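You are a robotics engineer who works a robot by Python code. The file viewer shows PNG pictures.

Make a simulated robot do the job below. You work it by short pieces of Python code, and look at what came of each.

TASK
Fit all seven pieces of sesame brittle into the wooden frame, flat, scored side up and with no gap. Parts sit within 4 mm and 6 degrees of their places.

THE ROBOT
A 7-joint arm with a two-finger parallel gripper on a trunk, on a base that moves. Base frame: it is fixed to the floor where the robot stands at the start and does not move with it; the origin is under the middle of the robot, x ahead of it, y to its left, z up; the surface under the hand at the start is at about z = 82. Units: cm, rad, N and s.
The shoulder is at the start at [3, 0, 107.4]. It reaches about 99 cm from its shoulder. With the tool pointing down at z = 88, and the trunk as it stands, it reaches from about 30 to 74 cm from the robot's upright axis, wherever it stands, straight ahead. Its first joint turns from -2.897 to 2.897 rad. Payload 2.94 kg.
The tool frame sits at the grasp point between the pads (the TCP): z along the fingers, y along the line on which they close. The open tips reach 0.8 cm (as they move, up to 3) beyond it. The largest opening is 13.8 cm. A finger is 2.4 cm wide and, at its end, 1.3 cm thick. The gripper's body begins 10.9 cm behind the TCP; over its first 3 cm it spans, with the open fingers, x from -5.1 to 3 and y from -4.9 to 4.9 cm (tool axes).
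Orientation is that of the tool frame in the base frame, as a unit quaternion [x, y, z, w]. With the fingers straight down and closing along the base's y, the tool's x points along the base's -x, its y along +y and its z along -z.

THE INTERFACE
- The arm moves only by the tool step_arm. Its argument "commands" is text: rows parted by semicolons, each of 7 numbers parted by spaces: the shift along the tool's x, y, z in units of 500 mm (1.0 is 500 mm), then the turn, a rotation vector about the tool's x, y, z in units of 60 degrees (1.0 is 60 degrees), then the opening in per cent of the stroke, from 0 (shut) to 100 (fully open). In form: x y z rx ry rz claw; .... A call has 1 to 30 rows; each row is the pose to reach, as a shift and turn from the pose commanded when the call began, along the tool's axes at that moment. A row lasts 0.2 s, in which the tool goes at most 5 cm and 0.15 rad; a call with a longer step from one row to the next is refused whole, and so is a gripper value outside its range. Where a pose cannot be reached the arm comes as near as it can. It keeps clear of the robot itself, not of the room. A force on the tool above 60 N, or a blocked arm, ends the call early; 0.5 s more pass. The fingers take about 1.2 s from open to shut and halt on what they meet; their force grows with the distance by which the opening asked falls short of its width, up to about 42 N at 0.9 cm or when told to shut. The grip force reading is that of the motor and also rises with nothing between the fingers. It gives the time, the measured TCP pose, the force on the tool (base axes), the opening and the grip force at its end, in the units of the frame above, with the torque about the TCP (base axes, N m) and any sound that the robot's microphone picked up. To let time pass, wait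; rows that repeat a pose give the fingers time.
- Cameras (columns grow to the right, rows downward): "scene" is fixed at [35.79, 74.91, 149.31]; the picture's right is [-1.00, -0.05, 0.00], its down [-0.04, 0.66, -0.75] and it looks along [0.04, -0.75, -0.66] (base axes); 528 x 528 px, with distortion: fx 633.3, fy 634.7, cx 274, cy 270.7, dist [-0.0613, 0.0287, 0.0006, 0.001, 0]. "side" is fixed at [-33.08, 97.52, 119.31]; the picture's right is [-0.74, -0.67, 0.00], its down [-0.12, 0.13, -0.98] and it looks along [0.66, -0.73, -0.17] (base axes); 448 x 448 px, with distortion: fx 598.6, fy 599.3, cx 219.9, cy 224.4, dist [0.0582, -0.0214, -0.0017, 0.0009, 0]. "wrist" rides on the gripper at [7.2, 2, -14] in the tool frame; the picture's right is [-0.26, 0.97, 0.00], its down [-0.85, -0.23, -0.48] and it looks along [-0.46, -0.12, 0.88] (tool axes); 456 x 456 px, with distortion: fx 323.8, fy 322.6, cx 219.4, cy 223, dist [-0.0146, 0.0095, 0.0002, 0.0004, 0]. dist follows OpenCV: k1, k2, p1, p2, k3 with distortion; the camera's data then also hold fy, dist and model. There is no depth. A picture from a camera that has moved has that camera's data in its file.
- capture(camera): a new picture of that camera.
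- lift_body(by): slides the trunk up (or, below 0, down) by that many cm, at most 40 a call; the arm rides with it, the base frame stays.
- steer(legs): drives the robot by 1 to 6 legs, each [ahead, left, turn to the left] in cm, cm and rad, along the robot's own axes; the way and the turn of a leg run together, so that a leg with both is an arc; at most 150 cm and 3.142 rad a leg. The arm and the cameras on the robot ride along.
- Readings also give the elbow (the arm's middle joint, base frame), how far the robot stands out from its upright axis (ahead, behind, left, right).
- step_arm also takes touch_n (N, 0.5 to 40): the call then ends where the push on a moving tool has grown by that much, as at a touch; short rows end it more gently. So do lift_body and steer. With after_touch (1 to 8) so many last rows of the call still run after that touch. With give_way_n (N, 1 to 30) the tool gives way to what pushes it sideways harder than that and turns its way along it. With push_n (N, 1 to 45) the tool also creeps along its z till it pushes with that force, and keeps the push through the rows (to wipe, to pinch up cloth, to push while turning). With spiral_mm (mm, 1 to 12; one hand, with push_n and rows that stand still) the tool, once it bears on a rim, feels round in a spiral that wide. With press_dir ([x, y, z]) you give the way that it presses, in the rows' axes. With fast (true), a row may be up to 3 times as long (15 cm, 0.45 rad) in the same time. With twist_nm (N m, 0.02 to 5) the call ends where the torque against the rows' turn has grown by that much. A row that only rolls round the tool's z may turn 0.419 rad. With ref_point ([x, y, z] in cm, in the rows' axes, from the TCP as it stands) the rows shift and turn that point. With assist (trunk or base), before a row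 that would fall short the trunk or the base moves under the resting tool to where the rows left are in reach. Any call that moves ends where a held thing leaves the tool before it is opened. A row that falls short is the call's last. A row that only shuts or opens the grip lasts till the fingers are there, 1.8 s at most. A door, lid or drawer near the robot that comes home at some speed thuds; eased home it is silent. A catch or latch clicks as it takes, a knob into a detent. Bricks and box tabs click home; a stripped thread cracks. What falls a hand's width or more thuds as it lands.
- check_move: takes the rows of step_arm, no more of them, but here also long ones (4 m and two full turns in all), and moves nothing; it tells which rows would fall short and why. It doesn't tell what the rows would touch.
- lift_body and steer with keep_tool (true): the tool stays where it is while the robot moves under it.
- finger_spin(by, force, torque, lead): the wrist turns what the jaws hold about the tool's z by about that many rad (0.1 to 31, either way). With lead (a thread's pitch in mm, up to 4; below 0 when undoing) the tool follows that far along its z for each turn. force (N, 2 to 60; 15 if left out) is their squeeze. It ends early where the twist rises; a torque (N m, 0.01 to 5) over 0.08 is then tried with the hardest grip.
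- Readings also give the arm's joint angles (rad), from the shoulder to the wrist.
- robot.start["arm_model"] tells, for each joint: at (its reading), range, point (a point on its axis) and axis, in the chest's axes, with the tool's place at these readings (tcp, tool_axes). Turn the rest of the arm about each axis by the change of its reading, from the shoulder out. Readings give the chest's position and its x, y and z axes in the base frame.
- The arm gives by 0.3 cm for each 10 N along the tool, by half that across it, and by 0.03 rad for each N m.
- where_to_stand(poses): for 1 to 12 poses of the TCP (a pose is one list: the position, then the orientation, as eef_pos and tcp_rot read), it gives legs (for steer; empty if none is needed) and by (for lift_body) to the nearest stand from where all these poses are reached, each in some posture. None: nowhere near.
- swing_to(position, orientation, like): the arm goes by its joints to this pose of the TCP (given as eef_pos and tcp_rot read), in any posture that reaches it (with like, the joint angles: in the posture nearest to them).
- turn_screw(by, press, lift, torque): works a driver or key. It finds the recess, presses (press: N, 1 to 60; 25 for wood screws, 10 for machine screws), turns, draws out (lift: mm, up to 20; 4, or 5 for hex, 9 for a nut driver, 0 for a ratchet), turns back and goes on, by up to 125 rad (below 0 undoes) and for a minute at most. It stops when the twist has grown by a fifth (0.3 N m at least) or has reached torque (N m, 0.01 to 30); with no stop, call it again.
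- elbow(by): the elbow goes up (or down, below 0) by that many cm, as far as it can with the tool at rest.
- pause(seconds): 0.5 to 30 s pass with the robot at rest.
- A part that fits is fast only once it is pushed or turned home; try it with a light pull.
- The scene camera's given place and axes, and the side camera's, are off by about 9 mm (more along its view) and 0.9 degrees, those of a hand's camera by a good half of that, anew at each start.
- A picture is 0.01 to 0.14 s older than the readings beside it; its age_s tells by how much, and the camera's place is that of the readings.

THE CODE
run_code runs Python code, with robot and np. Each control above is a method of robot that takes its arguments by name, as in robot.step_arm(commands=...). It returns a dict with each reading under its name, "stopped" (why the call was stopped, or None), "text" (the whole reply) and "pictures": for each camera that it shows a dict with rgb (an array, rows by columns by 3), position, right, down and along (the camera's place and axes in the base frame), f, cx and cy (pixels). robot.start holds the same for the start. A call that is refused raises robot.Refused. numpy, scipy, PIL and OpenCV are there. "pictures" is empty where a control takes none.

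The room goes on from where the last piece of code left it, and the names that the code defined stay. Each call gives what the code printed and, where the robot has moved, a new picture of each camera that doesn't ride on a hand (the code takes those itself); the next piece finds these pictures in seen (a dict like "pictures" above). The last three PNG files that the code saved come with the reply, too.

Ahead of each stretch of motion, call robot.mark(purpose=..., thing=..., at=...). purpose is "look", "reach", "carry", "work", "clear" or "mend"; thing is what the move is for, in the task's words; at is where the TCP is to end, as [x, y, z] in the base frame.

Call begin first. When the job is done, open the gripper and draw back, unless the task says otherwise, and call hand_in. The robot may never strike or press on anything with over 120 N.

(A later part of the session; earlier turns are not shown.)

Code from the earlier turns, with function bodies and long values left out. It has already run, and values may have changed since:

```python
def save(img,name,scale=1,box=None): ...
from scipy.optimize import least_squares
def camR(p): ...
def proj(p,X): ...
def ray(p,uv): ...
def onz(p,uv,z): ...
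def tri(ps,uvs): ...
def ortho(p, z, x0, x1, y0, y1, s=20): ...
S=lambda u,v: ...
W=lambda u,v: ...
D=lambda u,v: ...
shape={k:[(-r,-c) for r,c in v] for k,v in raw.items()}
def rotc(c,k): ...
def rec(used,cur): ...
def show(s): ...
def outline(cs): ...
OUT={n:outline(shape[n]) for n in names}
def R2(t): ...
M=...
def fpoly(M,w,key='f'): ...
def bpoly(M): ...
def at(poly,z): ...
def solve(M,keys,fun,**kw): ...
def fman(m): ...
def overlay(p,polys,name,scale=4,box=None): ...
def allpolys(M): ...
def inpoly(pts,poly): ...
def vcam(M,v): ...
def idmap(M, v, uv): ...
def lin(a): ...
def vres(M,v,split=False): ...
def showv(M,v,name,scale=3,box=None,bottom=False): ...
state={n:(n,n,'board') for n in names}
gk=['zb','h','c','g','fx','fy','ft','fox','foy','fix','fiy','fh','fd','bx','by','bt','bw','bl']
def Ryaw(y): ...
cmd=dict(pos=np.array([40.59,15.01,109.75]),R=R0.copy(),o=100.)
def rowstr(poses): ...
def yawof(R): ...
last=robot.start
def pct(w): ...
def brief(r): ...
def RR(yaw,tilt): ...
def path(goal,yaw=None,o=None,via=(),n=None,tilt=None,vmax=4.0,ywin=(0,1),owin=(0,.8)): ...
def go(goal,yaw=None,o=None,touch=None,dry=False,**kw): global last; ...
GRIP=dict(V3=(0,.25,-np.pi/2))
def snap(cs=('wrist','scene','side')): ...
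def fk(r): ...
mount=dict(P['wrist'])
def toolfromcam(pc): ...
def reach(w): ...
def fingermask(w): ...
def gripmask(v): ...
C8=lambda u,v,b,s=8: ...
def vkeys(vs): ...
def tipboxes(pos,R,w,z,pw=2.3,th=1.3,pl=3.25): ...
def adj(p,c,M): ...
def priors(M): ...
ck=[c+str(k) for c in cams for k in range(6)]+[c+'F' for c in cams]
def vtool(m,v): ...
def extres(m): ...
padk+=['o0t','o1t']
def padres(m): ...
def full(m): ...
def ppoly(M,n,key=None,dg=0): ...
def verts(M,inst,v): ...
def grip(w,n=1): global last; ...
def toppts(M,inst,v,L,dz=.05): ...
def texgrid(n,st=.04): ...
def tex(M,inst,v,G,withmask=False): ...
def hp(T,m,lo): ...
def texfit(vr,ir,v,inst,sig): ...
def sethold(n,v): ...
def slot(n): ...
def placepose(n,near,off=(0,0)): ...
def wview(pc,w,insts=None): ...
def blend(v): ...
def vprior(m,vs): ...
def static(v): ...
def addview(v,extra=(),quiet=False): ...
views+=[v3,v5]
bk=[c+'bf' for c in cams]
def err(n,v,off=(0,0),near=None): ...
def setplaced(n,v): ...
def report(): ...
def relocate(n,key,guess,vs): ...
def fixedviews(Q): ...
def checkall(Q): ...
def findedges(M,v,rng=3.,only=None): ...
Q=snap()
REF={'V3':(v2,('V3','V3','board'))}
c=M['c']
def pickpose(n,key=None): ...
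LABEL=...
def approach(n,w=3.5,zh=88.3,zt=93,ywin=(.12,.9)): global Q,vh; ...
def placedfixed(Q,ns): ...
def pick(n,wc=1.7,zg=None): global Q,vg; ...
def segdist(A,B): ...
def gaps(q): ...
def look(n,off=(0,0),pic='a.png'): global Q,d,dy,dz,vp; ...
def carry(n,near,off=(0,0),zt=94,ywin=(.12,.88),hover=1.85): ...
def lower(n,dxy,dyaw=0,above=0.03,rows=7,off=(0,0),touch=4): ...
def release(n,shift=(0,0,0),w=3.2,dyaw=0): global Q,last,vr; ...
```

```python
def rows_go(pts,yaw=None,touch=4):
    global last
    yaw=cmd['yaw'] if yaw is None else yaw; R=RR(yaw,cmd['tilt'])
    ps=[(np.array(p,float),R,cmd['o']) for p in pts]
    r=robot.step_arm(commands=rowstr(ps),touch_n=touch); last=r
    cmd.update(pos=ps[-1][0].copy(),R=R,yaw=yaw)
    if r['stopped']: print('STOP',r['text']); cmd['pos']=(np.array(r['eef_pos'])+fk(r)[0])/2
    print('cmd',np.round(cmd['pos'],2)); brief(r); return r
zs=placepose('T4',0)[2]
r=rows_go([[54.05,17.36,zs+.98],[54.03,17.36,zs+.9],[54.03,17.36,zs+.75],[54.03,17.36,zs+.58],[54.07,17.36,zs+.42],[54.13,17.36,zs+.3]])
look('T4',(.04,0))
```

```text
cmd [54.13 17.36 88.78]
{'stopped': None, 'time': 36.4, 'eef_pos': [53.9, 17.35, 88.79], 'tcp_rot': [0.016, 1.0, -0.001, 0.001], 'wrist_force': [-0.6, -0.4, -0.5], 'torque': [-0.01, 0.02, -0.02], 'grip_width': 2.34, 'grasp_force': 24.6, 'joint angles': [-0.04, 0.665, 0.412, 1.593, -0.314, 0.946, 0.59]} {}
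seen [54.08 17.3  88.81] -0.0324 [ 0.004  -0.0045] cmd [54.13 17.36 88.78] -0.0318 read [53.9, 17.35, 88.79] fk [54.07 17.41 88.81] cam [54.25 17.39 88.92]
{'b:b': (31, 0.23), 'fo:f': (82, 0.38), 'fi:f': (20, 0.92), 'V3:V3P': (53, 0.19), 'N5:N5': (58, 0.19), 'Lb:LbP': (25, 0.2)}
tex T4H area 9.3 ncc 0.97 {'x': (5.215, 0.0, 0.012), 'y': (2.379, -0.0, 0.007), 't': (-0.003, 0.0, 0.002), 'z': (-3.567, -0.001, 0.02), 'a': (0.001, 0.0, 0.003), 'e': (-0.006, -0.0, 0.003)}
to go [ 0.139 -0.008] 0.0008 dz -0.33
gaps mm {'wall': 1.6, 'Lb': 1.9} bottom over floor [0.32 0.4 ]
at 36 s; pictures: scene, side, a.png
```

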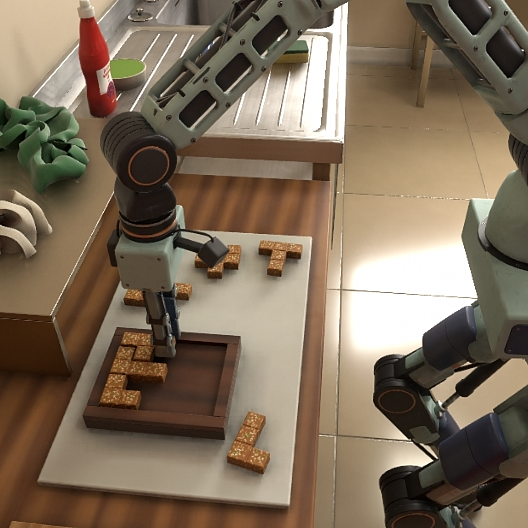

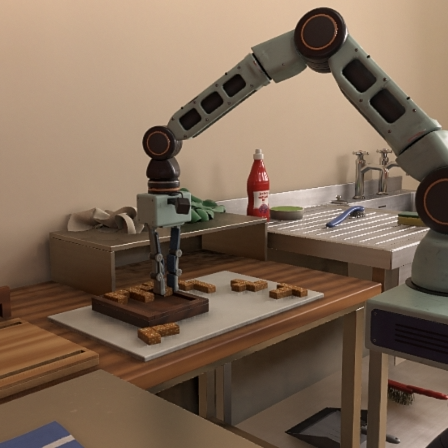

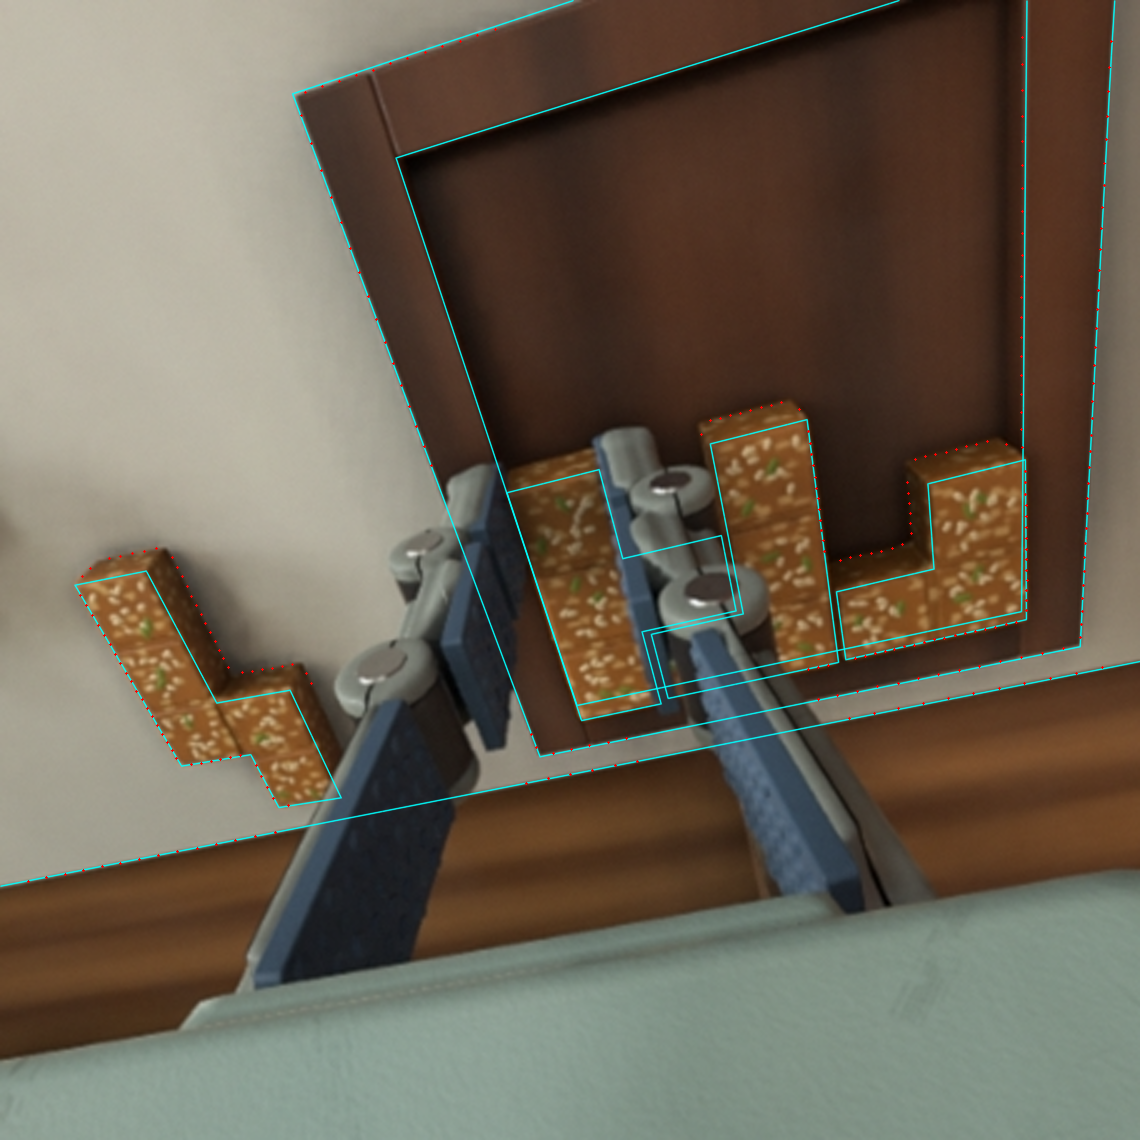

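```python
release('T4',(.06,0,-.08))
```

```text
{'stopped': None, 'time': 37.1, 'eef_pos': [54.19, 17.41, 88.72], 'tcp_rot': [0.016, 1.0, -0.001, 0.001], 'wrist_force': [-0.5, -0.8, 0.9], 'torque': [-0.01, 0.01, 0.02], 'grip_width': 3.2, 'grasp_force': 0.1, 'joint angles': [-0.042, 0.67, 0.41, 1.587, -0.314, 0.948, 0.59]} {}
seen [54.25 17.34 88.76] -0.0324 [ 0.0033 -0.004 ] cmd [54.19 17.36 88.7 ] -0.0318 read [54.19, 17.41, 88.72] fk [54.18 17.43 88.72] cam [54.34 17.5  88.83]
{'b:b': (32, 0.17), 'fo:f': (83, 0.43), 'fi:f': (20, 0.86), 'T4:T4P': (38, 0.57), 'V3:V3P': (54, 0.17), 'N5:N5': (57, 0.15), 'Lb:LbP': (22, 0.23)}
tex T4P area 12.7 ncc 0.97 {'x': (59.516, 0.01, 0.005), 'y': (19.501, 0.023, 0.006), 't': (-0.033, -0.003, 0.002)}
   T4 off mm [0.4 0.1] deg 0.07
   V3 off mm [-0.1 -0.4] deg 0.87
   Lb off mm [ 0.8 -0.1] deg 0.15
gaps {'wall': 1.2, 'Lb': 1.9}
{'f': ([0.01, -0.02, -0.0], 91, 0.7), 'La': ([-0.0, 0.0, -0.0], 49, 0.4), 'N5': ([-0.04, 0.05, 0.01], 20, 0.7), 'F5': ([0.02, -0.04, -0.01], 23, 0.6), 'T5': ([0.02, -0.04, -0.0], 29, 0.6)}
at 37 s; pictures: scene, side, b.png
```

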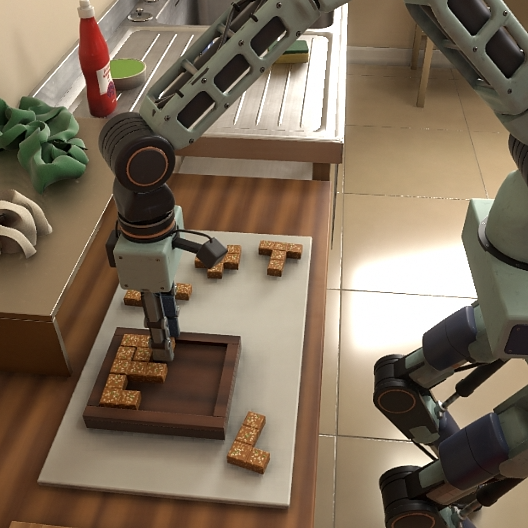

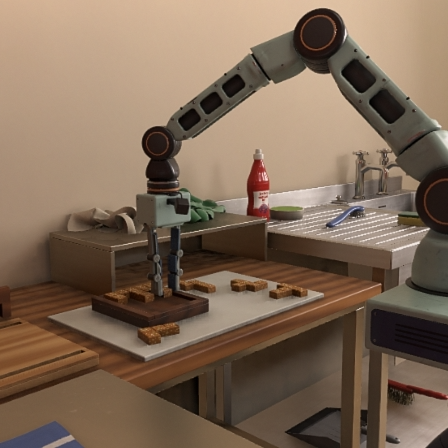

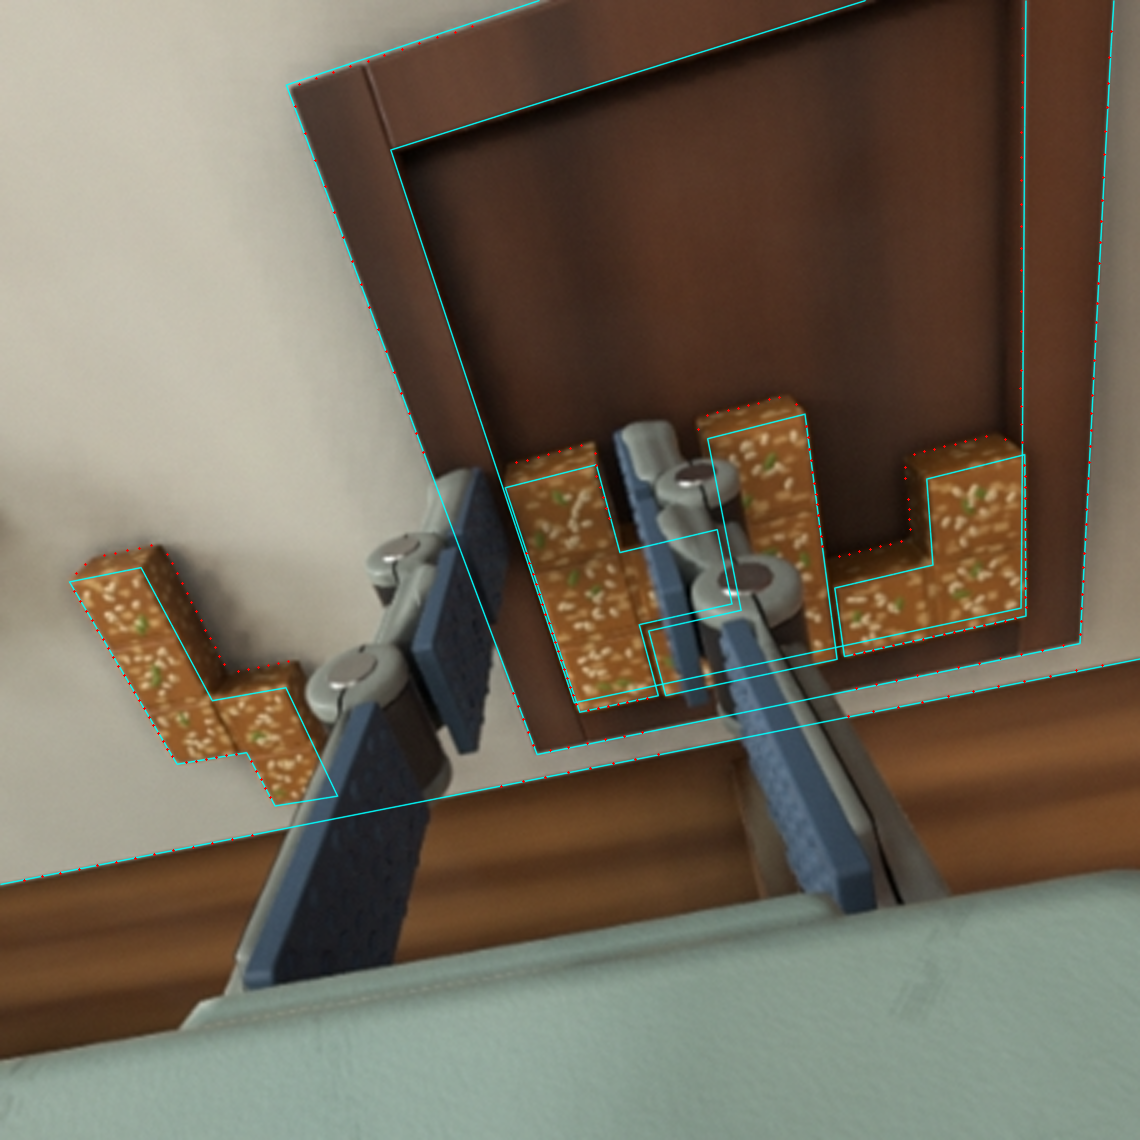

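```python
def rebundle(new):
    for v in new:
        if not any(v is u for u in views): views.append(v)
    for v in views: findedges(M,v,1.8,static(v))
    keys=sorted({o['inst'][1] for v in views for o in v['obs'] if o['inst'][0] in shape})
    old=dict(M); kk=[k+a for k in keys for a in 'xyt']
    s,sd=solve(M,gk+kk+ck+bk+padk+vkeys(views),lambda m:np.r_[full(m),[(m[k]-old[k])/.3 for k in kk]],max_nfev=8)
    print(round(np.sqrt(np.mean(s.fun**2)),3),{k:(round(M[k],3),round(M[k]-old[k],3)) for k in gk+ck[6:12]+['wristF']})
    for v in views:
        if 'id' in v: print(np.round(vtool(M,v)[0]-v['cmd']['pos'],2),np.round([M[k] for k in vkeys([v])],3))
    report()
rebundle([REF['Lb'][0],REF['T4'][0],vr])
c=M['c']; GRIP['F5']=(-2*c-.33,-1.5*c,0.)
approach('F5',w=5.9,zh=88.3,zt=92.3)
```

```text
0.59 {'zb': (82.937, 0.011), 'h': (1.372, -0.004), 'c': (2.403, -0.003), 'g': (0.092, -0.011), 'fx': (53.533, -0.02), 'fy': (22.15, 0.046), 'ft': (-0.036, -0.001), 'fox': (17.695, -0.055), 'foy': (15.271, 0.018), 'fix': (14.522, -0.031), 'fiy': (12.122, -0.036), 'fh': (2.777, 0.02), 'fd': (0.754, -0.017), 'bx': (50.733, -0.036), 'by': (12.687, 0.036), 'bt': (-0.037, -0.001), 'bl': (49.797, 0.008), 'g2': (0.008, 0.013), 'wrist0': (-0.096, 0.004), 'wrist1': (0.215, 0.007), 'wrist2': (-1.197, -0.057), 'wrist3': (0.007, -0.0), 'wrist4': (0.007, 0.001), 'wrist5': (-0.003, -0.001), 'wristF': (-0.0, 0.002)}
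[-0.02  0.    0.01] [-0.028 -0.013 -0.045 -0.    -0.001  0.   ]
[-0.09 -0.07 -0.04] [-0.04  -0.026  0.02   0.001  0.001 -0.001]
[ 0.12 -0.06  0.03] [ 0.018 -0.014  0.004 -0.001  0.     0.   ]
[-0.08 -0.04  0.01] [ 0.001 -0.035 -0.048 -0.001  0.001  0.001]
[-0.02  0.12 -0.11] [ 0.005 -0.01   0.023  0.    -0.001 -0.   ]
[-0.01  0.08 -0.04] [-0.045 -0.01   0.036 -0.     0.001 -0.001]
[-0.03  0.07  0.  ] [-0.013 -0.006  0.009  0.     0.     0.001]
[0.04 0.02 0.09] [-0.046  0.04  -0.031 -0.    -0.     0.   ]
   T4 off mm [ 0.1 -0.6] deg 0.79
   V3 off mm [-0.1 -0.3] deg 0.78
   Lb off mm [ 0.6 -0.2] deg -0.08
cmd [47.45 -4.56 88.3 ] -0.0006 11 rows
{'stopped': None, 'time': 39.8, 'eef_pos': [47.41, -4.39, 88.08], 'tcp_rot': [0.002, 1.0, -0.002, 0.002], 'wrist_force': [0.1, -0.2, 0.2], 'torque': [0.05, 0.0, 0.01], 'grip_width': 5.86, 'grasp_force': 0.1, 'joint angles': [0.421, 0.464, 0.391, 1.958, -0.251, 0.764, 0.119]} {}
seen [47.57 -4.51 87.98] -0.0033 [ 0.0039 -0.0032] cmd [47.45 -4.56 88.3 ] -0.0006 read [47.41, -4.39, 88.08] fk [47.41 -4.45 88.  ] cam [47.66 -4.43 88.08]
{'b:b': (50, 0.21), 'N5:N5': (37, 0.2), 'F5:F5G': (65, 0.28), 'T5:T5': (98, 0.31)}
seen [47.57 -4.52 87.98] -0.0034 [ 0.0042 -0.0028] cmd [47.45 -4.56 88.3 ] -0.0006 read [47.41, -4.39, 88.08] fk [47.41 -4.45 88.  ] cam [47.66 -4.43 88.08]
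{'b:b': (50, 0.21), 'N5:N5': (37, 0.19), 'F5:F5G': (65, 0.29), 'T5:T5': (98, 0.29)}
piece moved by [-0.006 -0.012 -0.003]
at 40 s; pictures: scene, side, a.png
```

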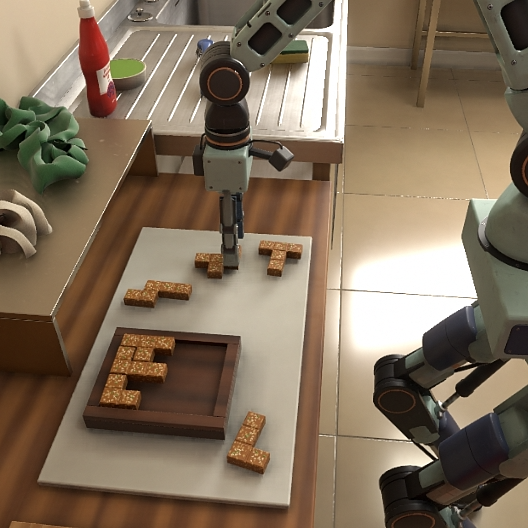

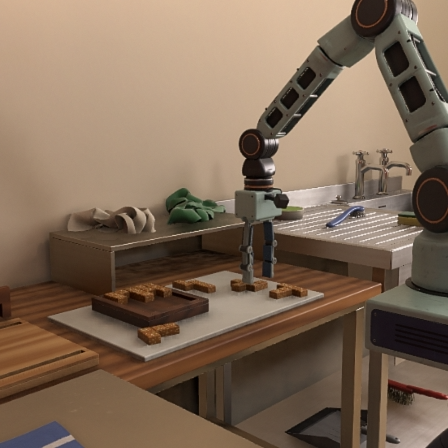

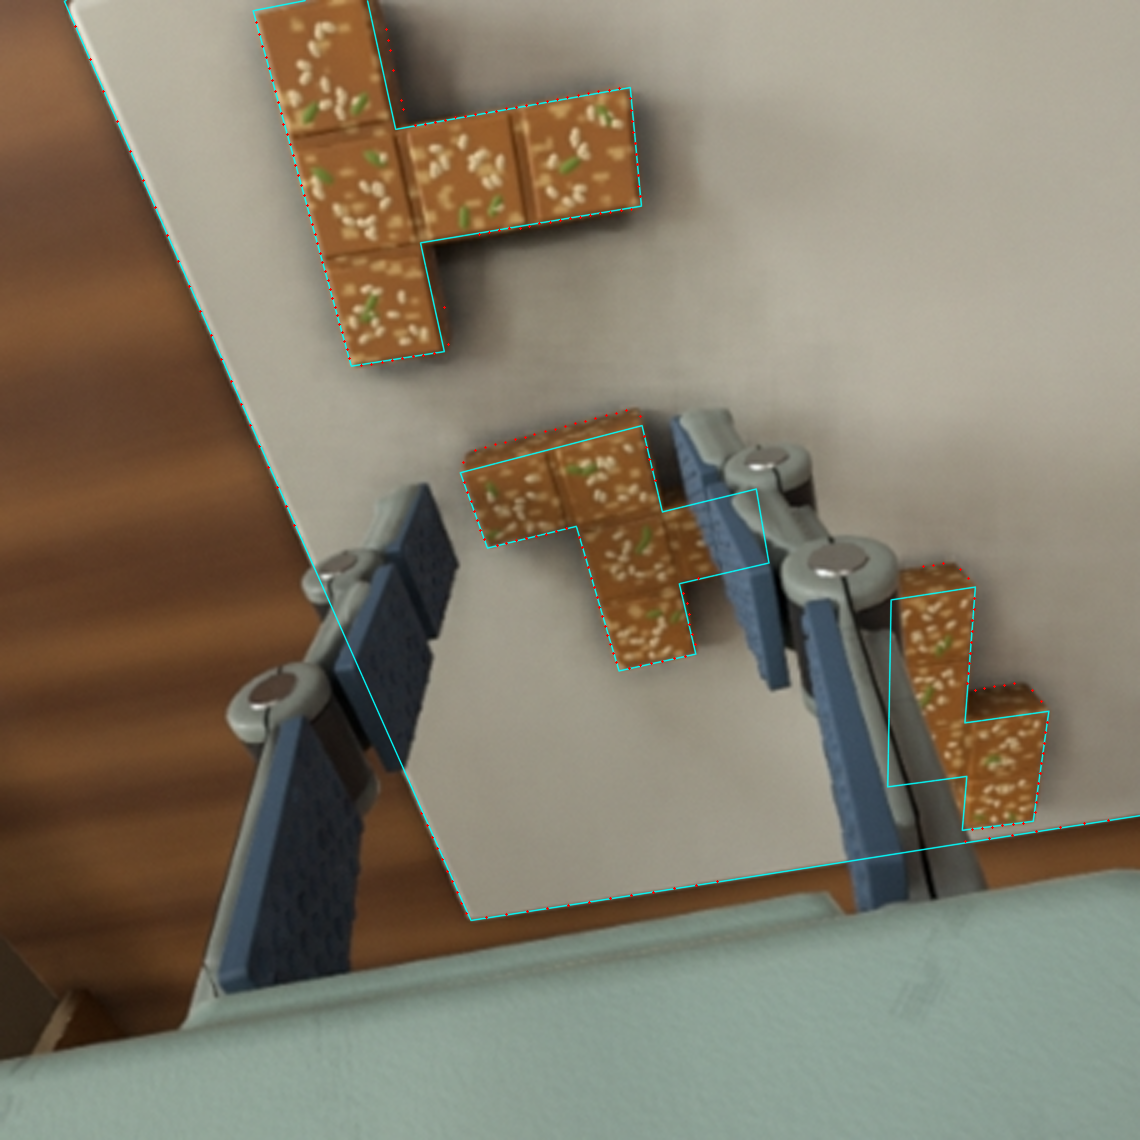

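```python
for n in ('T4','Lb','V3'): texfit(*REF[n],vr,state[n],dict(x=.3,y=.3,t=.05))
report(); placedfixed(Q,['V3','Lb','T4'])
def reachfit(obs):
    p=adj(mount,'wrist',M)
    s=least_squares(lambda x:np.concatenate([proj(p,np.array([xs*M['pw']/2,sd*x[0]/2,x[1]]))-uv for sd,xs,uv in obs]),[5,3]); print(s.x,s.fun.round(1),M['r1'],M['o1'])
reachfit([(-1,1,W(428,485)),(-1,-1,W(457,566)),(1,1,W(671,420))])
def reach(w): return float(np.interp(w,[0,2.2,3.6,5,7,13.8],[2.95,3,3,2.95,2.8,.8]))
pick('F5',wc=3.95,zg=86.5);
```

```text
tex T4P area 12.7 ncc 0.98 {'x': (59.469, 0.033, 0.005), 'y': (19.543, 0.031, 0.006), 't': (-0.034, -0.012, 0.002)}
tex LbP area 3.5 ncc 0.94 {'x': (59.551, 0.042, 0.017), 'y': (19.55, 0.042, 0.026), 't': (-1.597, 0.01, 0.006)}
tex V3P area 9.4 ncc 0.90 {'x': (57.259, -0.029, 0.004), 'y': (26.788, 0.019, 0.004), 't': (1.55, 0.001, 0.002)}
   T4 off mm [0.2 0.1] deg 0.09
   V3 off mm [-0.4 -0.2] deg 0.83
   Lb off mm [0.8 0. ] deg 0.51
fixed cams: {'V3P': [0.01, -0.002, -0.004], 'LbP': [-0.05, -0.066, -0.006], 'T4P': [-0.029, 0.029, 0.003]} [{'T4:T4P': (18, 0.31), 'V3:V3P': (11, 0.14), 'Lb:LbP': (16, 0.45)}, {}]
[5.95673389 2.79001643] [-0.2 -0.4  0.8  0.2  0.6  0.1] 2.942209254718943 3.7098921815733035
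cmd [47.43 -4.52 86.5 ] -0.0032 4 rows
{'stopped': None, 'time': 41.0, 'eef_pos': [47.45, -4.62, 86.39], 'tcp_rot': [0.002, 1.0, -0.002, 0.002], 'wrist_force': [-1.3, -0.7, 0.1], 'torque': [0.02, -0.01, -0.01], 'grip_width': 5.86, 'grasp_force': 0.1, 'joint angles': [0.412, 0.492, 0.375, 1.969, -0.269, 0.724, 0.129]} {}
{'stopped': None, 'time': 42.2, 'eef_pos': [47.44, -4.6, 86.39], 'tcp_rot': [0.002, 1.0, -0.001, 0.002], 'wrist_force': [0.4, 0.3, -0.5], 'torque': [0.03, -0.04, -0.02], 'grip_width': 4.74, 'grasp_force': 25.1, 'joint angles': [0.414, 0.492, 0.377, 1.969, -0.267, 0.724, 0.127]} {'mean force': [0.07, 0.24, -0.04]}
seen [47.52 -4.64 86.38] -0.0041 [ 0.0042 -0.0013] cmd [47.43 -4.52 86.5 ] -0.0032 read [47.44, -4.6, 86.39] fk [47.39 -4.65 86.44] cam [47.6  -4.53 86.52]
{'b:b': (24, 0.15), 'N5:N5': (43, 0.17), 'T5:T5': (114, 0.3)}
tex F5H area 16.1 ncc 0.98 {'x': (5.03, np.float64(-0.001), 0.01), 'y': (3.625, np.float64(-0.071), 0.005), 't': (0.01, np.float64(0.009), 0.001), 'z': (-3.446, np.float64(-0.004), 0.018), 'a': (0.001, 0.001, 0.003), 'e': (0.004, 0.004, 0.002)}
at 42 s; pictures: scene, side, a.png
```

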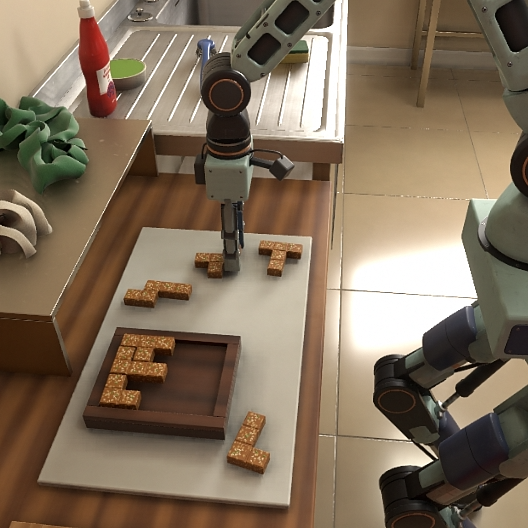

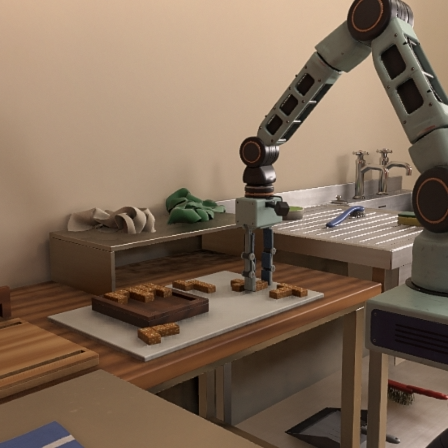

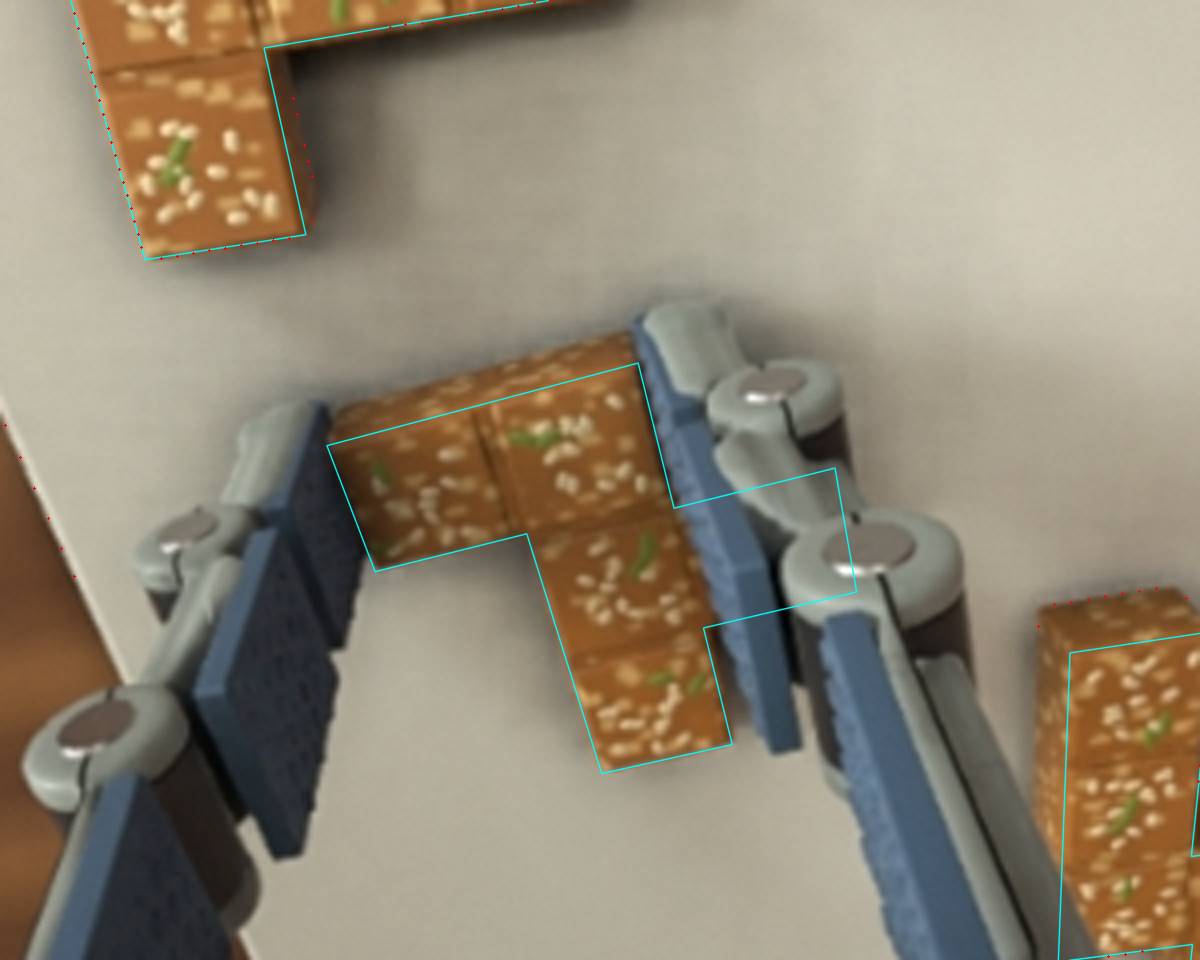

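```python
def path(goal,yaw=None,o=None,via=(),n=None,tilt=None,vmax=4.0,ywin=(0,1),owin=(0,.8),soft=False):
    goal=np.array(goal,float); yaw=cmd['yaw'] if yaw is None else yaw; o=cmd['o'] if o is None else o
    tilt=cmd['tilt'] if tilt is None else np.array(tilt,float)
    C=np.array([cmd['pos']]+[np.array(v,float) for v in via]+[goal])
    for _ in range(5):
        if len(C)>2:
            N=[C[0]]
            for k in range(1,len(C)-1):
                a=C[k-1]-C[k]; b=C[k+1]-C[k]; N+=[C[k]+a*.25,C[k]+b*.25]
            C=np.array(N+[C[-1]])
    sl=np.r_[0,np.cumsum(np.linalg.norm(np.diff(C,axis=0),axis=1))]
    def ease(t,a=.25):
        t=np.clip(t,0,1); v=1/(1-a)
        return np.where(t<a,v*t*t/(2*a),np.where(t>1-a,1-v*(1-t)**2/(2*a),v*(t-a/2)))
    from scipy.special import betainc
    for m in range(n or 1,61):
        t=np.arange(m+1)/m; s=(betainc(1.9,3.0,t) if soft else ease(t))*sl[-1]
        X=np.stack([np.interp(s,sl,C[:,k]) for k in range(3)],1)
        Y=cmd['yaw']+(yaw-cmd['yaw'])*ease((t-ywin[0])/(ywin[1]-ywin[0]),.1)
        O=cmd['o']+(o-cmd['o'])*np.clip((t-owin[0])/(owin[1]-owin[0]),0,1)
        if np.linalg.norm(np.diff(X,axis=0),axis=1).max()<=vmax and np.abs(np.diff(Y)).max()<=.147: break
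    return [(X[k],RR(Y[k],cmd['tilt']+(tilt-cmd['tilt'])*t[k]),O[k]) for k in range(1,m+1)],yaw,tilt
def carry(n,near,off=(0,0),zt=93.5,ywin=(.12,.88),hover=1.9,dry=False,rows=14):
    xy,yw,zs=placepose(n,near,off); p0=cmd['pos'].copy()
    if not dry: robot.mark(purpose='carry',thing=LABEL[n],at=[float(xy[0]),float(xy[1]),float(zs)])
    r=go([xy[0]-.03,xy[1],zs+hover],yw,via=[[*p0[:2],p0[2]+3.5],[*p0[:2],zt],[*xy,zt],[*xy,zs+hover+1.2]],ywin=ywin,n=rows,vmax=4.2,soft=True,dry=dry)
    if dry: print(np.round([p[0] for p in r],2)); return
    look(n,off)
carry('F5',0,(-.12,0),dry=True)
carry('F5',0,(-.12,0))
```

```text
16 every row is in reach
[[47.43 -4.52 87.48]
 [47.43 -4.52 89.84]
 [47.59 -3.55 92.55]
 [48.19  0.13 93.19]
 [48.84  4.09 93.42]
 [49.48  8.05 93.5 ]
 [50.1  11.83 93.49]
 [50.66 15.26 93.45]
 [51.15 18.26 93.35]
 [51.56 20.74 93.19]
 [51.87 22.67 92.92]
 [52.   23.44 91.99]
 [51.98 23.44 91.06]
 [51.97 23.44 90.54]
 [51.97 23.44 90.34]
 [51.97 23.44 90.31]]
cmd [51.97 23.44 90.31] -0.0459 16 rows
{'stopped': None, 'time': 45.8, 'eef_pos': [52.04, 23.48, 90.35], 'tcp_rot': [0.023, 1.0, 0.0, -0.001], 'wrist_force': [-0.6, -0.2, -0.5], 'torque': [0.03, 0.04, 0.02], 'grip_width': 4.74, 'grasp_force': 25.1, 'joint angles': [-0.147, 0.661, 0.433, 1.557, -0.314, 0.993, 0.716]} {}
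seen [52.08 23.48 90.33] -0.0416 [-0.0018 -0.0013] cmd [51.97 23.44 90.31] -0.0459 read [52.04, 23.48, 90.35] fk [52.06 23.48 90.27] cam [52.19 23.54 90.34]
{'b:b': (73, 0.18), 'fo:f': (81, 0.64), 'fi:f': (45, 0.36), 'T4:T4P': (2, 0.13), 'V3:V3P': (6, 0.47), 'N5:N5': (53, 0.13), 'Lb:LbP': (14, 0.26)}
tex F5H area 16.1 ncc 0.98 {'x': (5.029, -0.001, 0.01), 'y': (3.622, -0.002, 0.005), 't': (0.01, -0.001, 0.001), 'z': (-3.444, 0.002, 0.018), 'a': (0.001, 0.0, 0.003), 'e': (0.004, 0.0, 0.002)}
to go [-0.071 -0.041] -0.0038 dz -1.92
gaps mm {'wall': 0.9, 'V3': 0.8, 'Lb': 2.5} bottom over floor [1.88 1.93]
at 46 s; pictures: scene, side, a.png
```

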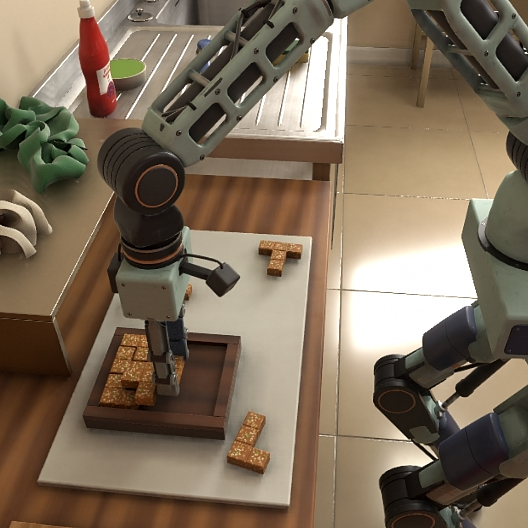

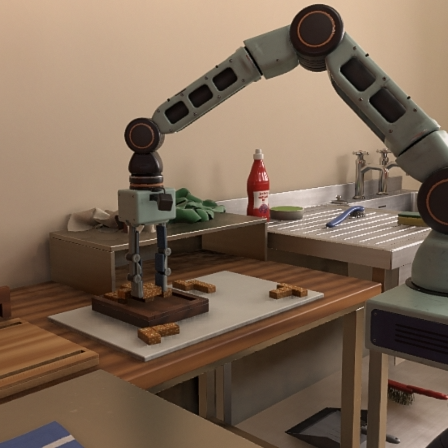

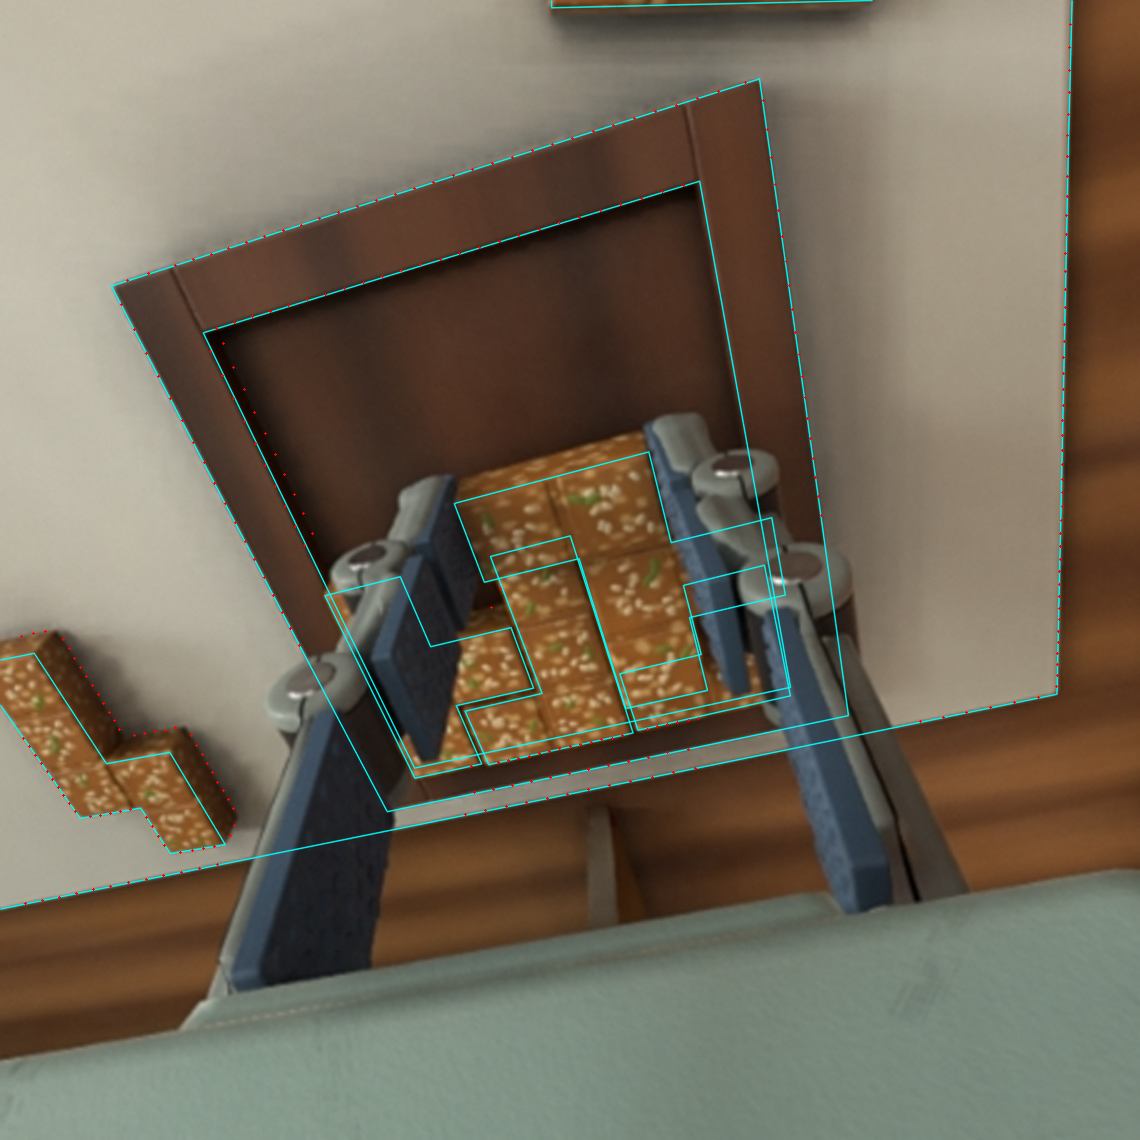

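```python
texfit(*REF['Lb'],dict(vp,mask=vp['mask']+[proj(vcam(M,vp),verts(M,state['F5'],vp)[len(OUT['F5'][0]):])]),state['Lb'],dict(x=.05,y=.05,t=.01)); report()
def insert(n,entry,end,yaw,above,touch=4):
    zs=placepose(n,cmd['yaw'])[2]; entry=np.array(entry); end=np.array(end); h0=cmd['pos'][2]-zs
    H=[h for h in (1.8,1.62,1.4,1.16,.92,.7,.5,.3) if above+.1<h<h0-.02]+[above]
    pts=[[*(entry+(end-entry)*np.clip((.62-h)/(.62-above+1e-6),0,1)),zs+h] for h in H]
    return rows_go(pts,yaw,touch)
r=insert('F5',[51.93,23.38],[52.06,23.39],cmd['yaw']-.003,.08)
look('F5',(0,0))
```

```text
tex LbP area 12.1 ncc 0.90 {'x': (59.546, -0.005, 0.006), 'y': (19.505, -0.045, 0.004), 't': (-1.603, -0.005, 0.002)}
   T4 off mm [0.2 0.1] deg 0.09
   V3 off mm [-0.4 -0.2] deg 0.83
   Lb off mm [ 0.9 -0.3] deg 0.21
cmd [52.06 23.39 88.48]
{'stopped': None, 'time': 48.1, 'eef_pos': [52.0, 23.48, 88.43], 'tcp_rot': [0.026, 1.0, -0.001, -0.001], 'wrist_force': [0.6, 0.3, 0.2], 'torque': [-0.06, 0.02, 0.01], 'grip_width': 4.74, 'grasp_force': 24.8, 'joint angles': [-0.155, 0.684, 0.419, 1.574, -0.323, 0.955, 0.73]} {}
seen [52.01 23.44 88.51] -0.0505 [-0.0025 -0.0017] cmd [52.06 23.39 88.48] -0.0489 read [52.0, 23.48, 88.43] fk [51.96 23.37 88.44] cam [52.12 23.46 88.5 ]
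{'b:b': (72, 0.18), 'fo:f': (81, 0.8), 'fi:f': (50, 0.39), 'T4:T4P': (4, 0.26), 'V3:V3P': (5, 0.48), 'N5:N5': (45, 0.13), 'Lb:LbP': (17, 0.27)}
tex F5H area 16.1 ncc 0.98 {'x': (5.029, 0.0, 0.01), 'y': (3.623, 0.001, 0.005), 't': (0.009, -0.0, 0.001), 'z': (-3.443, 0.0, 0.018), 'a': (0.001, 0.0, 0.003), 'e': (0.004, 0.0, 0.002)}
to go [0.121 0.002] 0.0054 dz -0.1
gaps mm {'wall': 1.7, 'V3': 1.6, 'Lb': 1.9} bottom over floor [0.06 0.11]
at 48 s; pictures: scene, side, a.png
```

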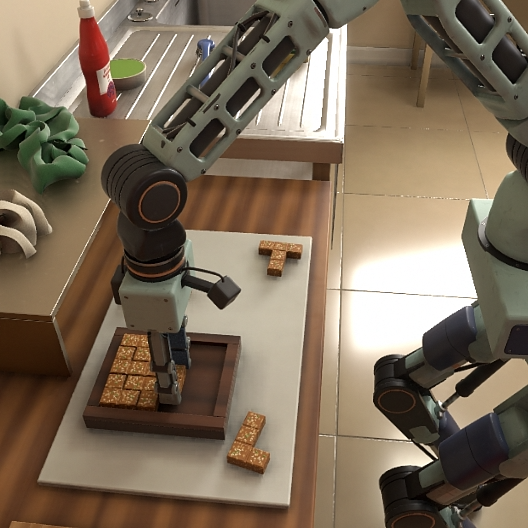

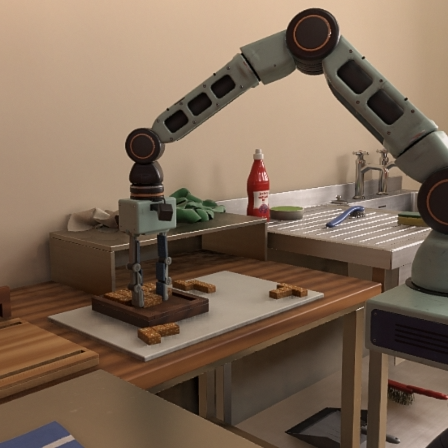

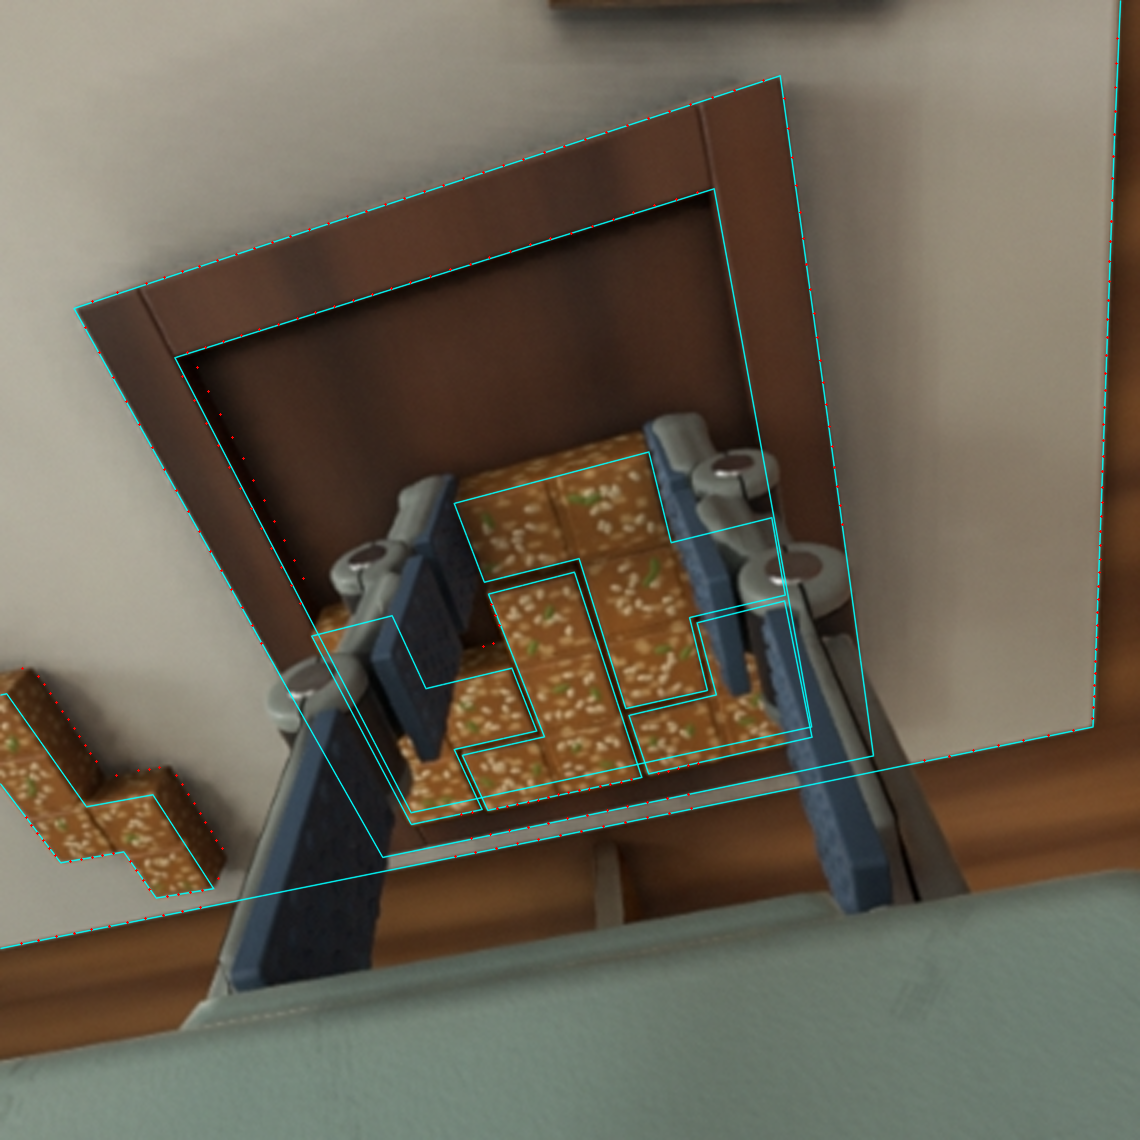

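```python
release('F5',(.11,0,-.05),w=5.55,dyaw=.003)
```

```text
{'stopped': None, 'time': 48.8, 'eef_pos': [52.11, 23.49, 88.55], 'tcp_rot': [0.02, 1.0, 0.0, -0.001], 'wrist_force': [-0.4, -0.3, 0.1], 'torque': [-0.01, -0.03, 0.0], 'grip_width': 5.53, 'grasp_force': 0.0, 'joint angles': [-0.154, 0.689, 0.421, 1.567, -0.325, 0.958, 0.721]} {}
seen [52.15 23.45 88.49] -0.0408 [-0.002 -0.001] cmd [52.17 23.39 88.43] -0.0459 read [52.11, 23.49, 88.55] fk [52.11 23.42 88.4 ] cam [52.3  23.47 88.49]
{'b:b': (69, 0.18), 'fo:f': (85, 0.48), 'fi:f': (48, 0.5), 'T4:T4P': (7, 0.2), 'V3:V3P': (7, 0.46), 'N5:N5': (44, 0.13), 'Lb:LbP': (18, 0.29), 'F5:F5P': (25, 0.24)}
tex F5P area 17.4 ncc 0.98 {'x': (57.316, 0.037, 0.005), 'y': (26.809, 0.006, 0.005), 't': (-0.038, -0.005, 0.001)}
   T4 off mm [0.2 0.1] deg 0.09
   V3 off mm [-0.4 -0.2] deg 0.83
   Lb off mm [ 0.9 -0.3] deg 0.21
   F5 off mm [ 0.1 -0.1] deg -0.11
gaps {'wall': 1.5, 'V3': 1.1, 'Lb': 2.0}
{'f': ([0.01, -0.06, -0.0], 85, 0.9), 'La': ([-0.0, 0.01, -0.0], 49, 0.4), 'N5': ([-0.05, -0.33, -0.06], 6, 0.5), 'T5': ([0.02, -0.04, -0.0], 29, 0.5)}
at 49 s; pictures: scene, side, b.png
```

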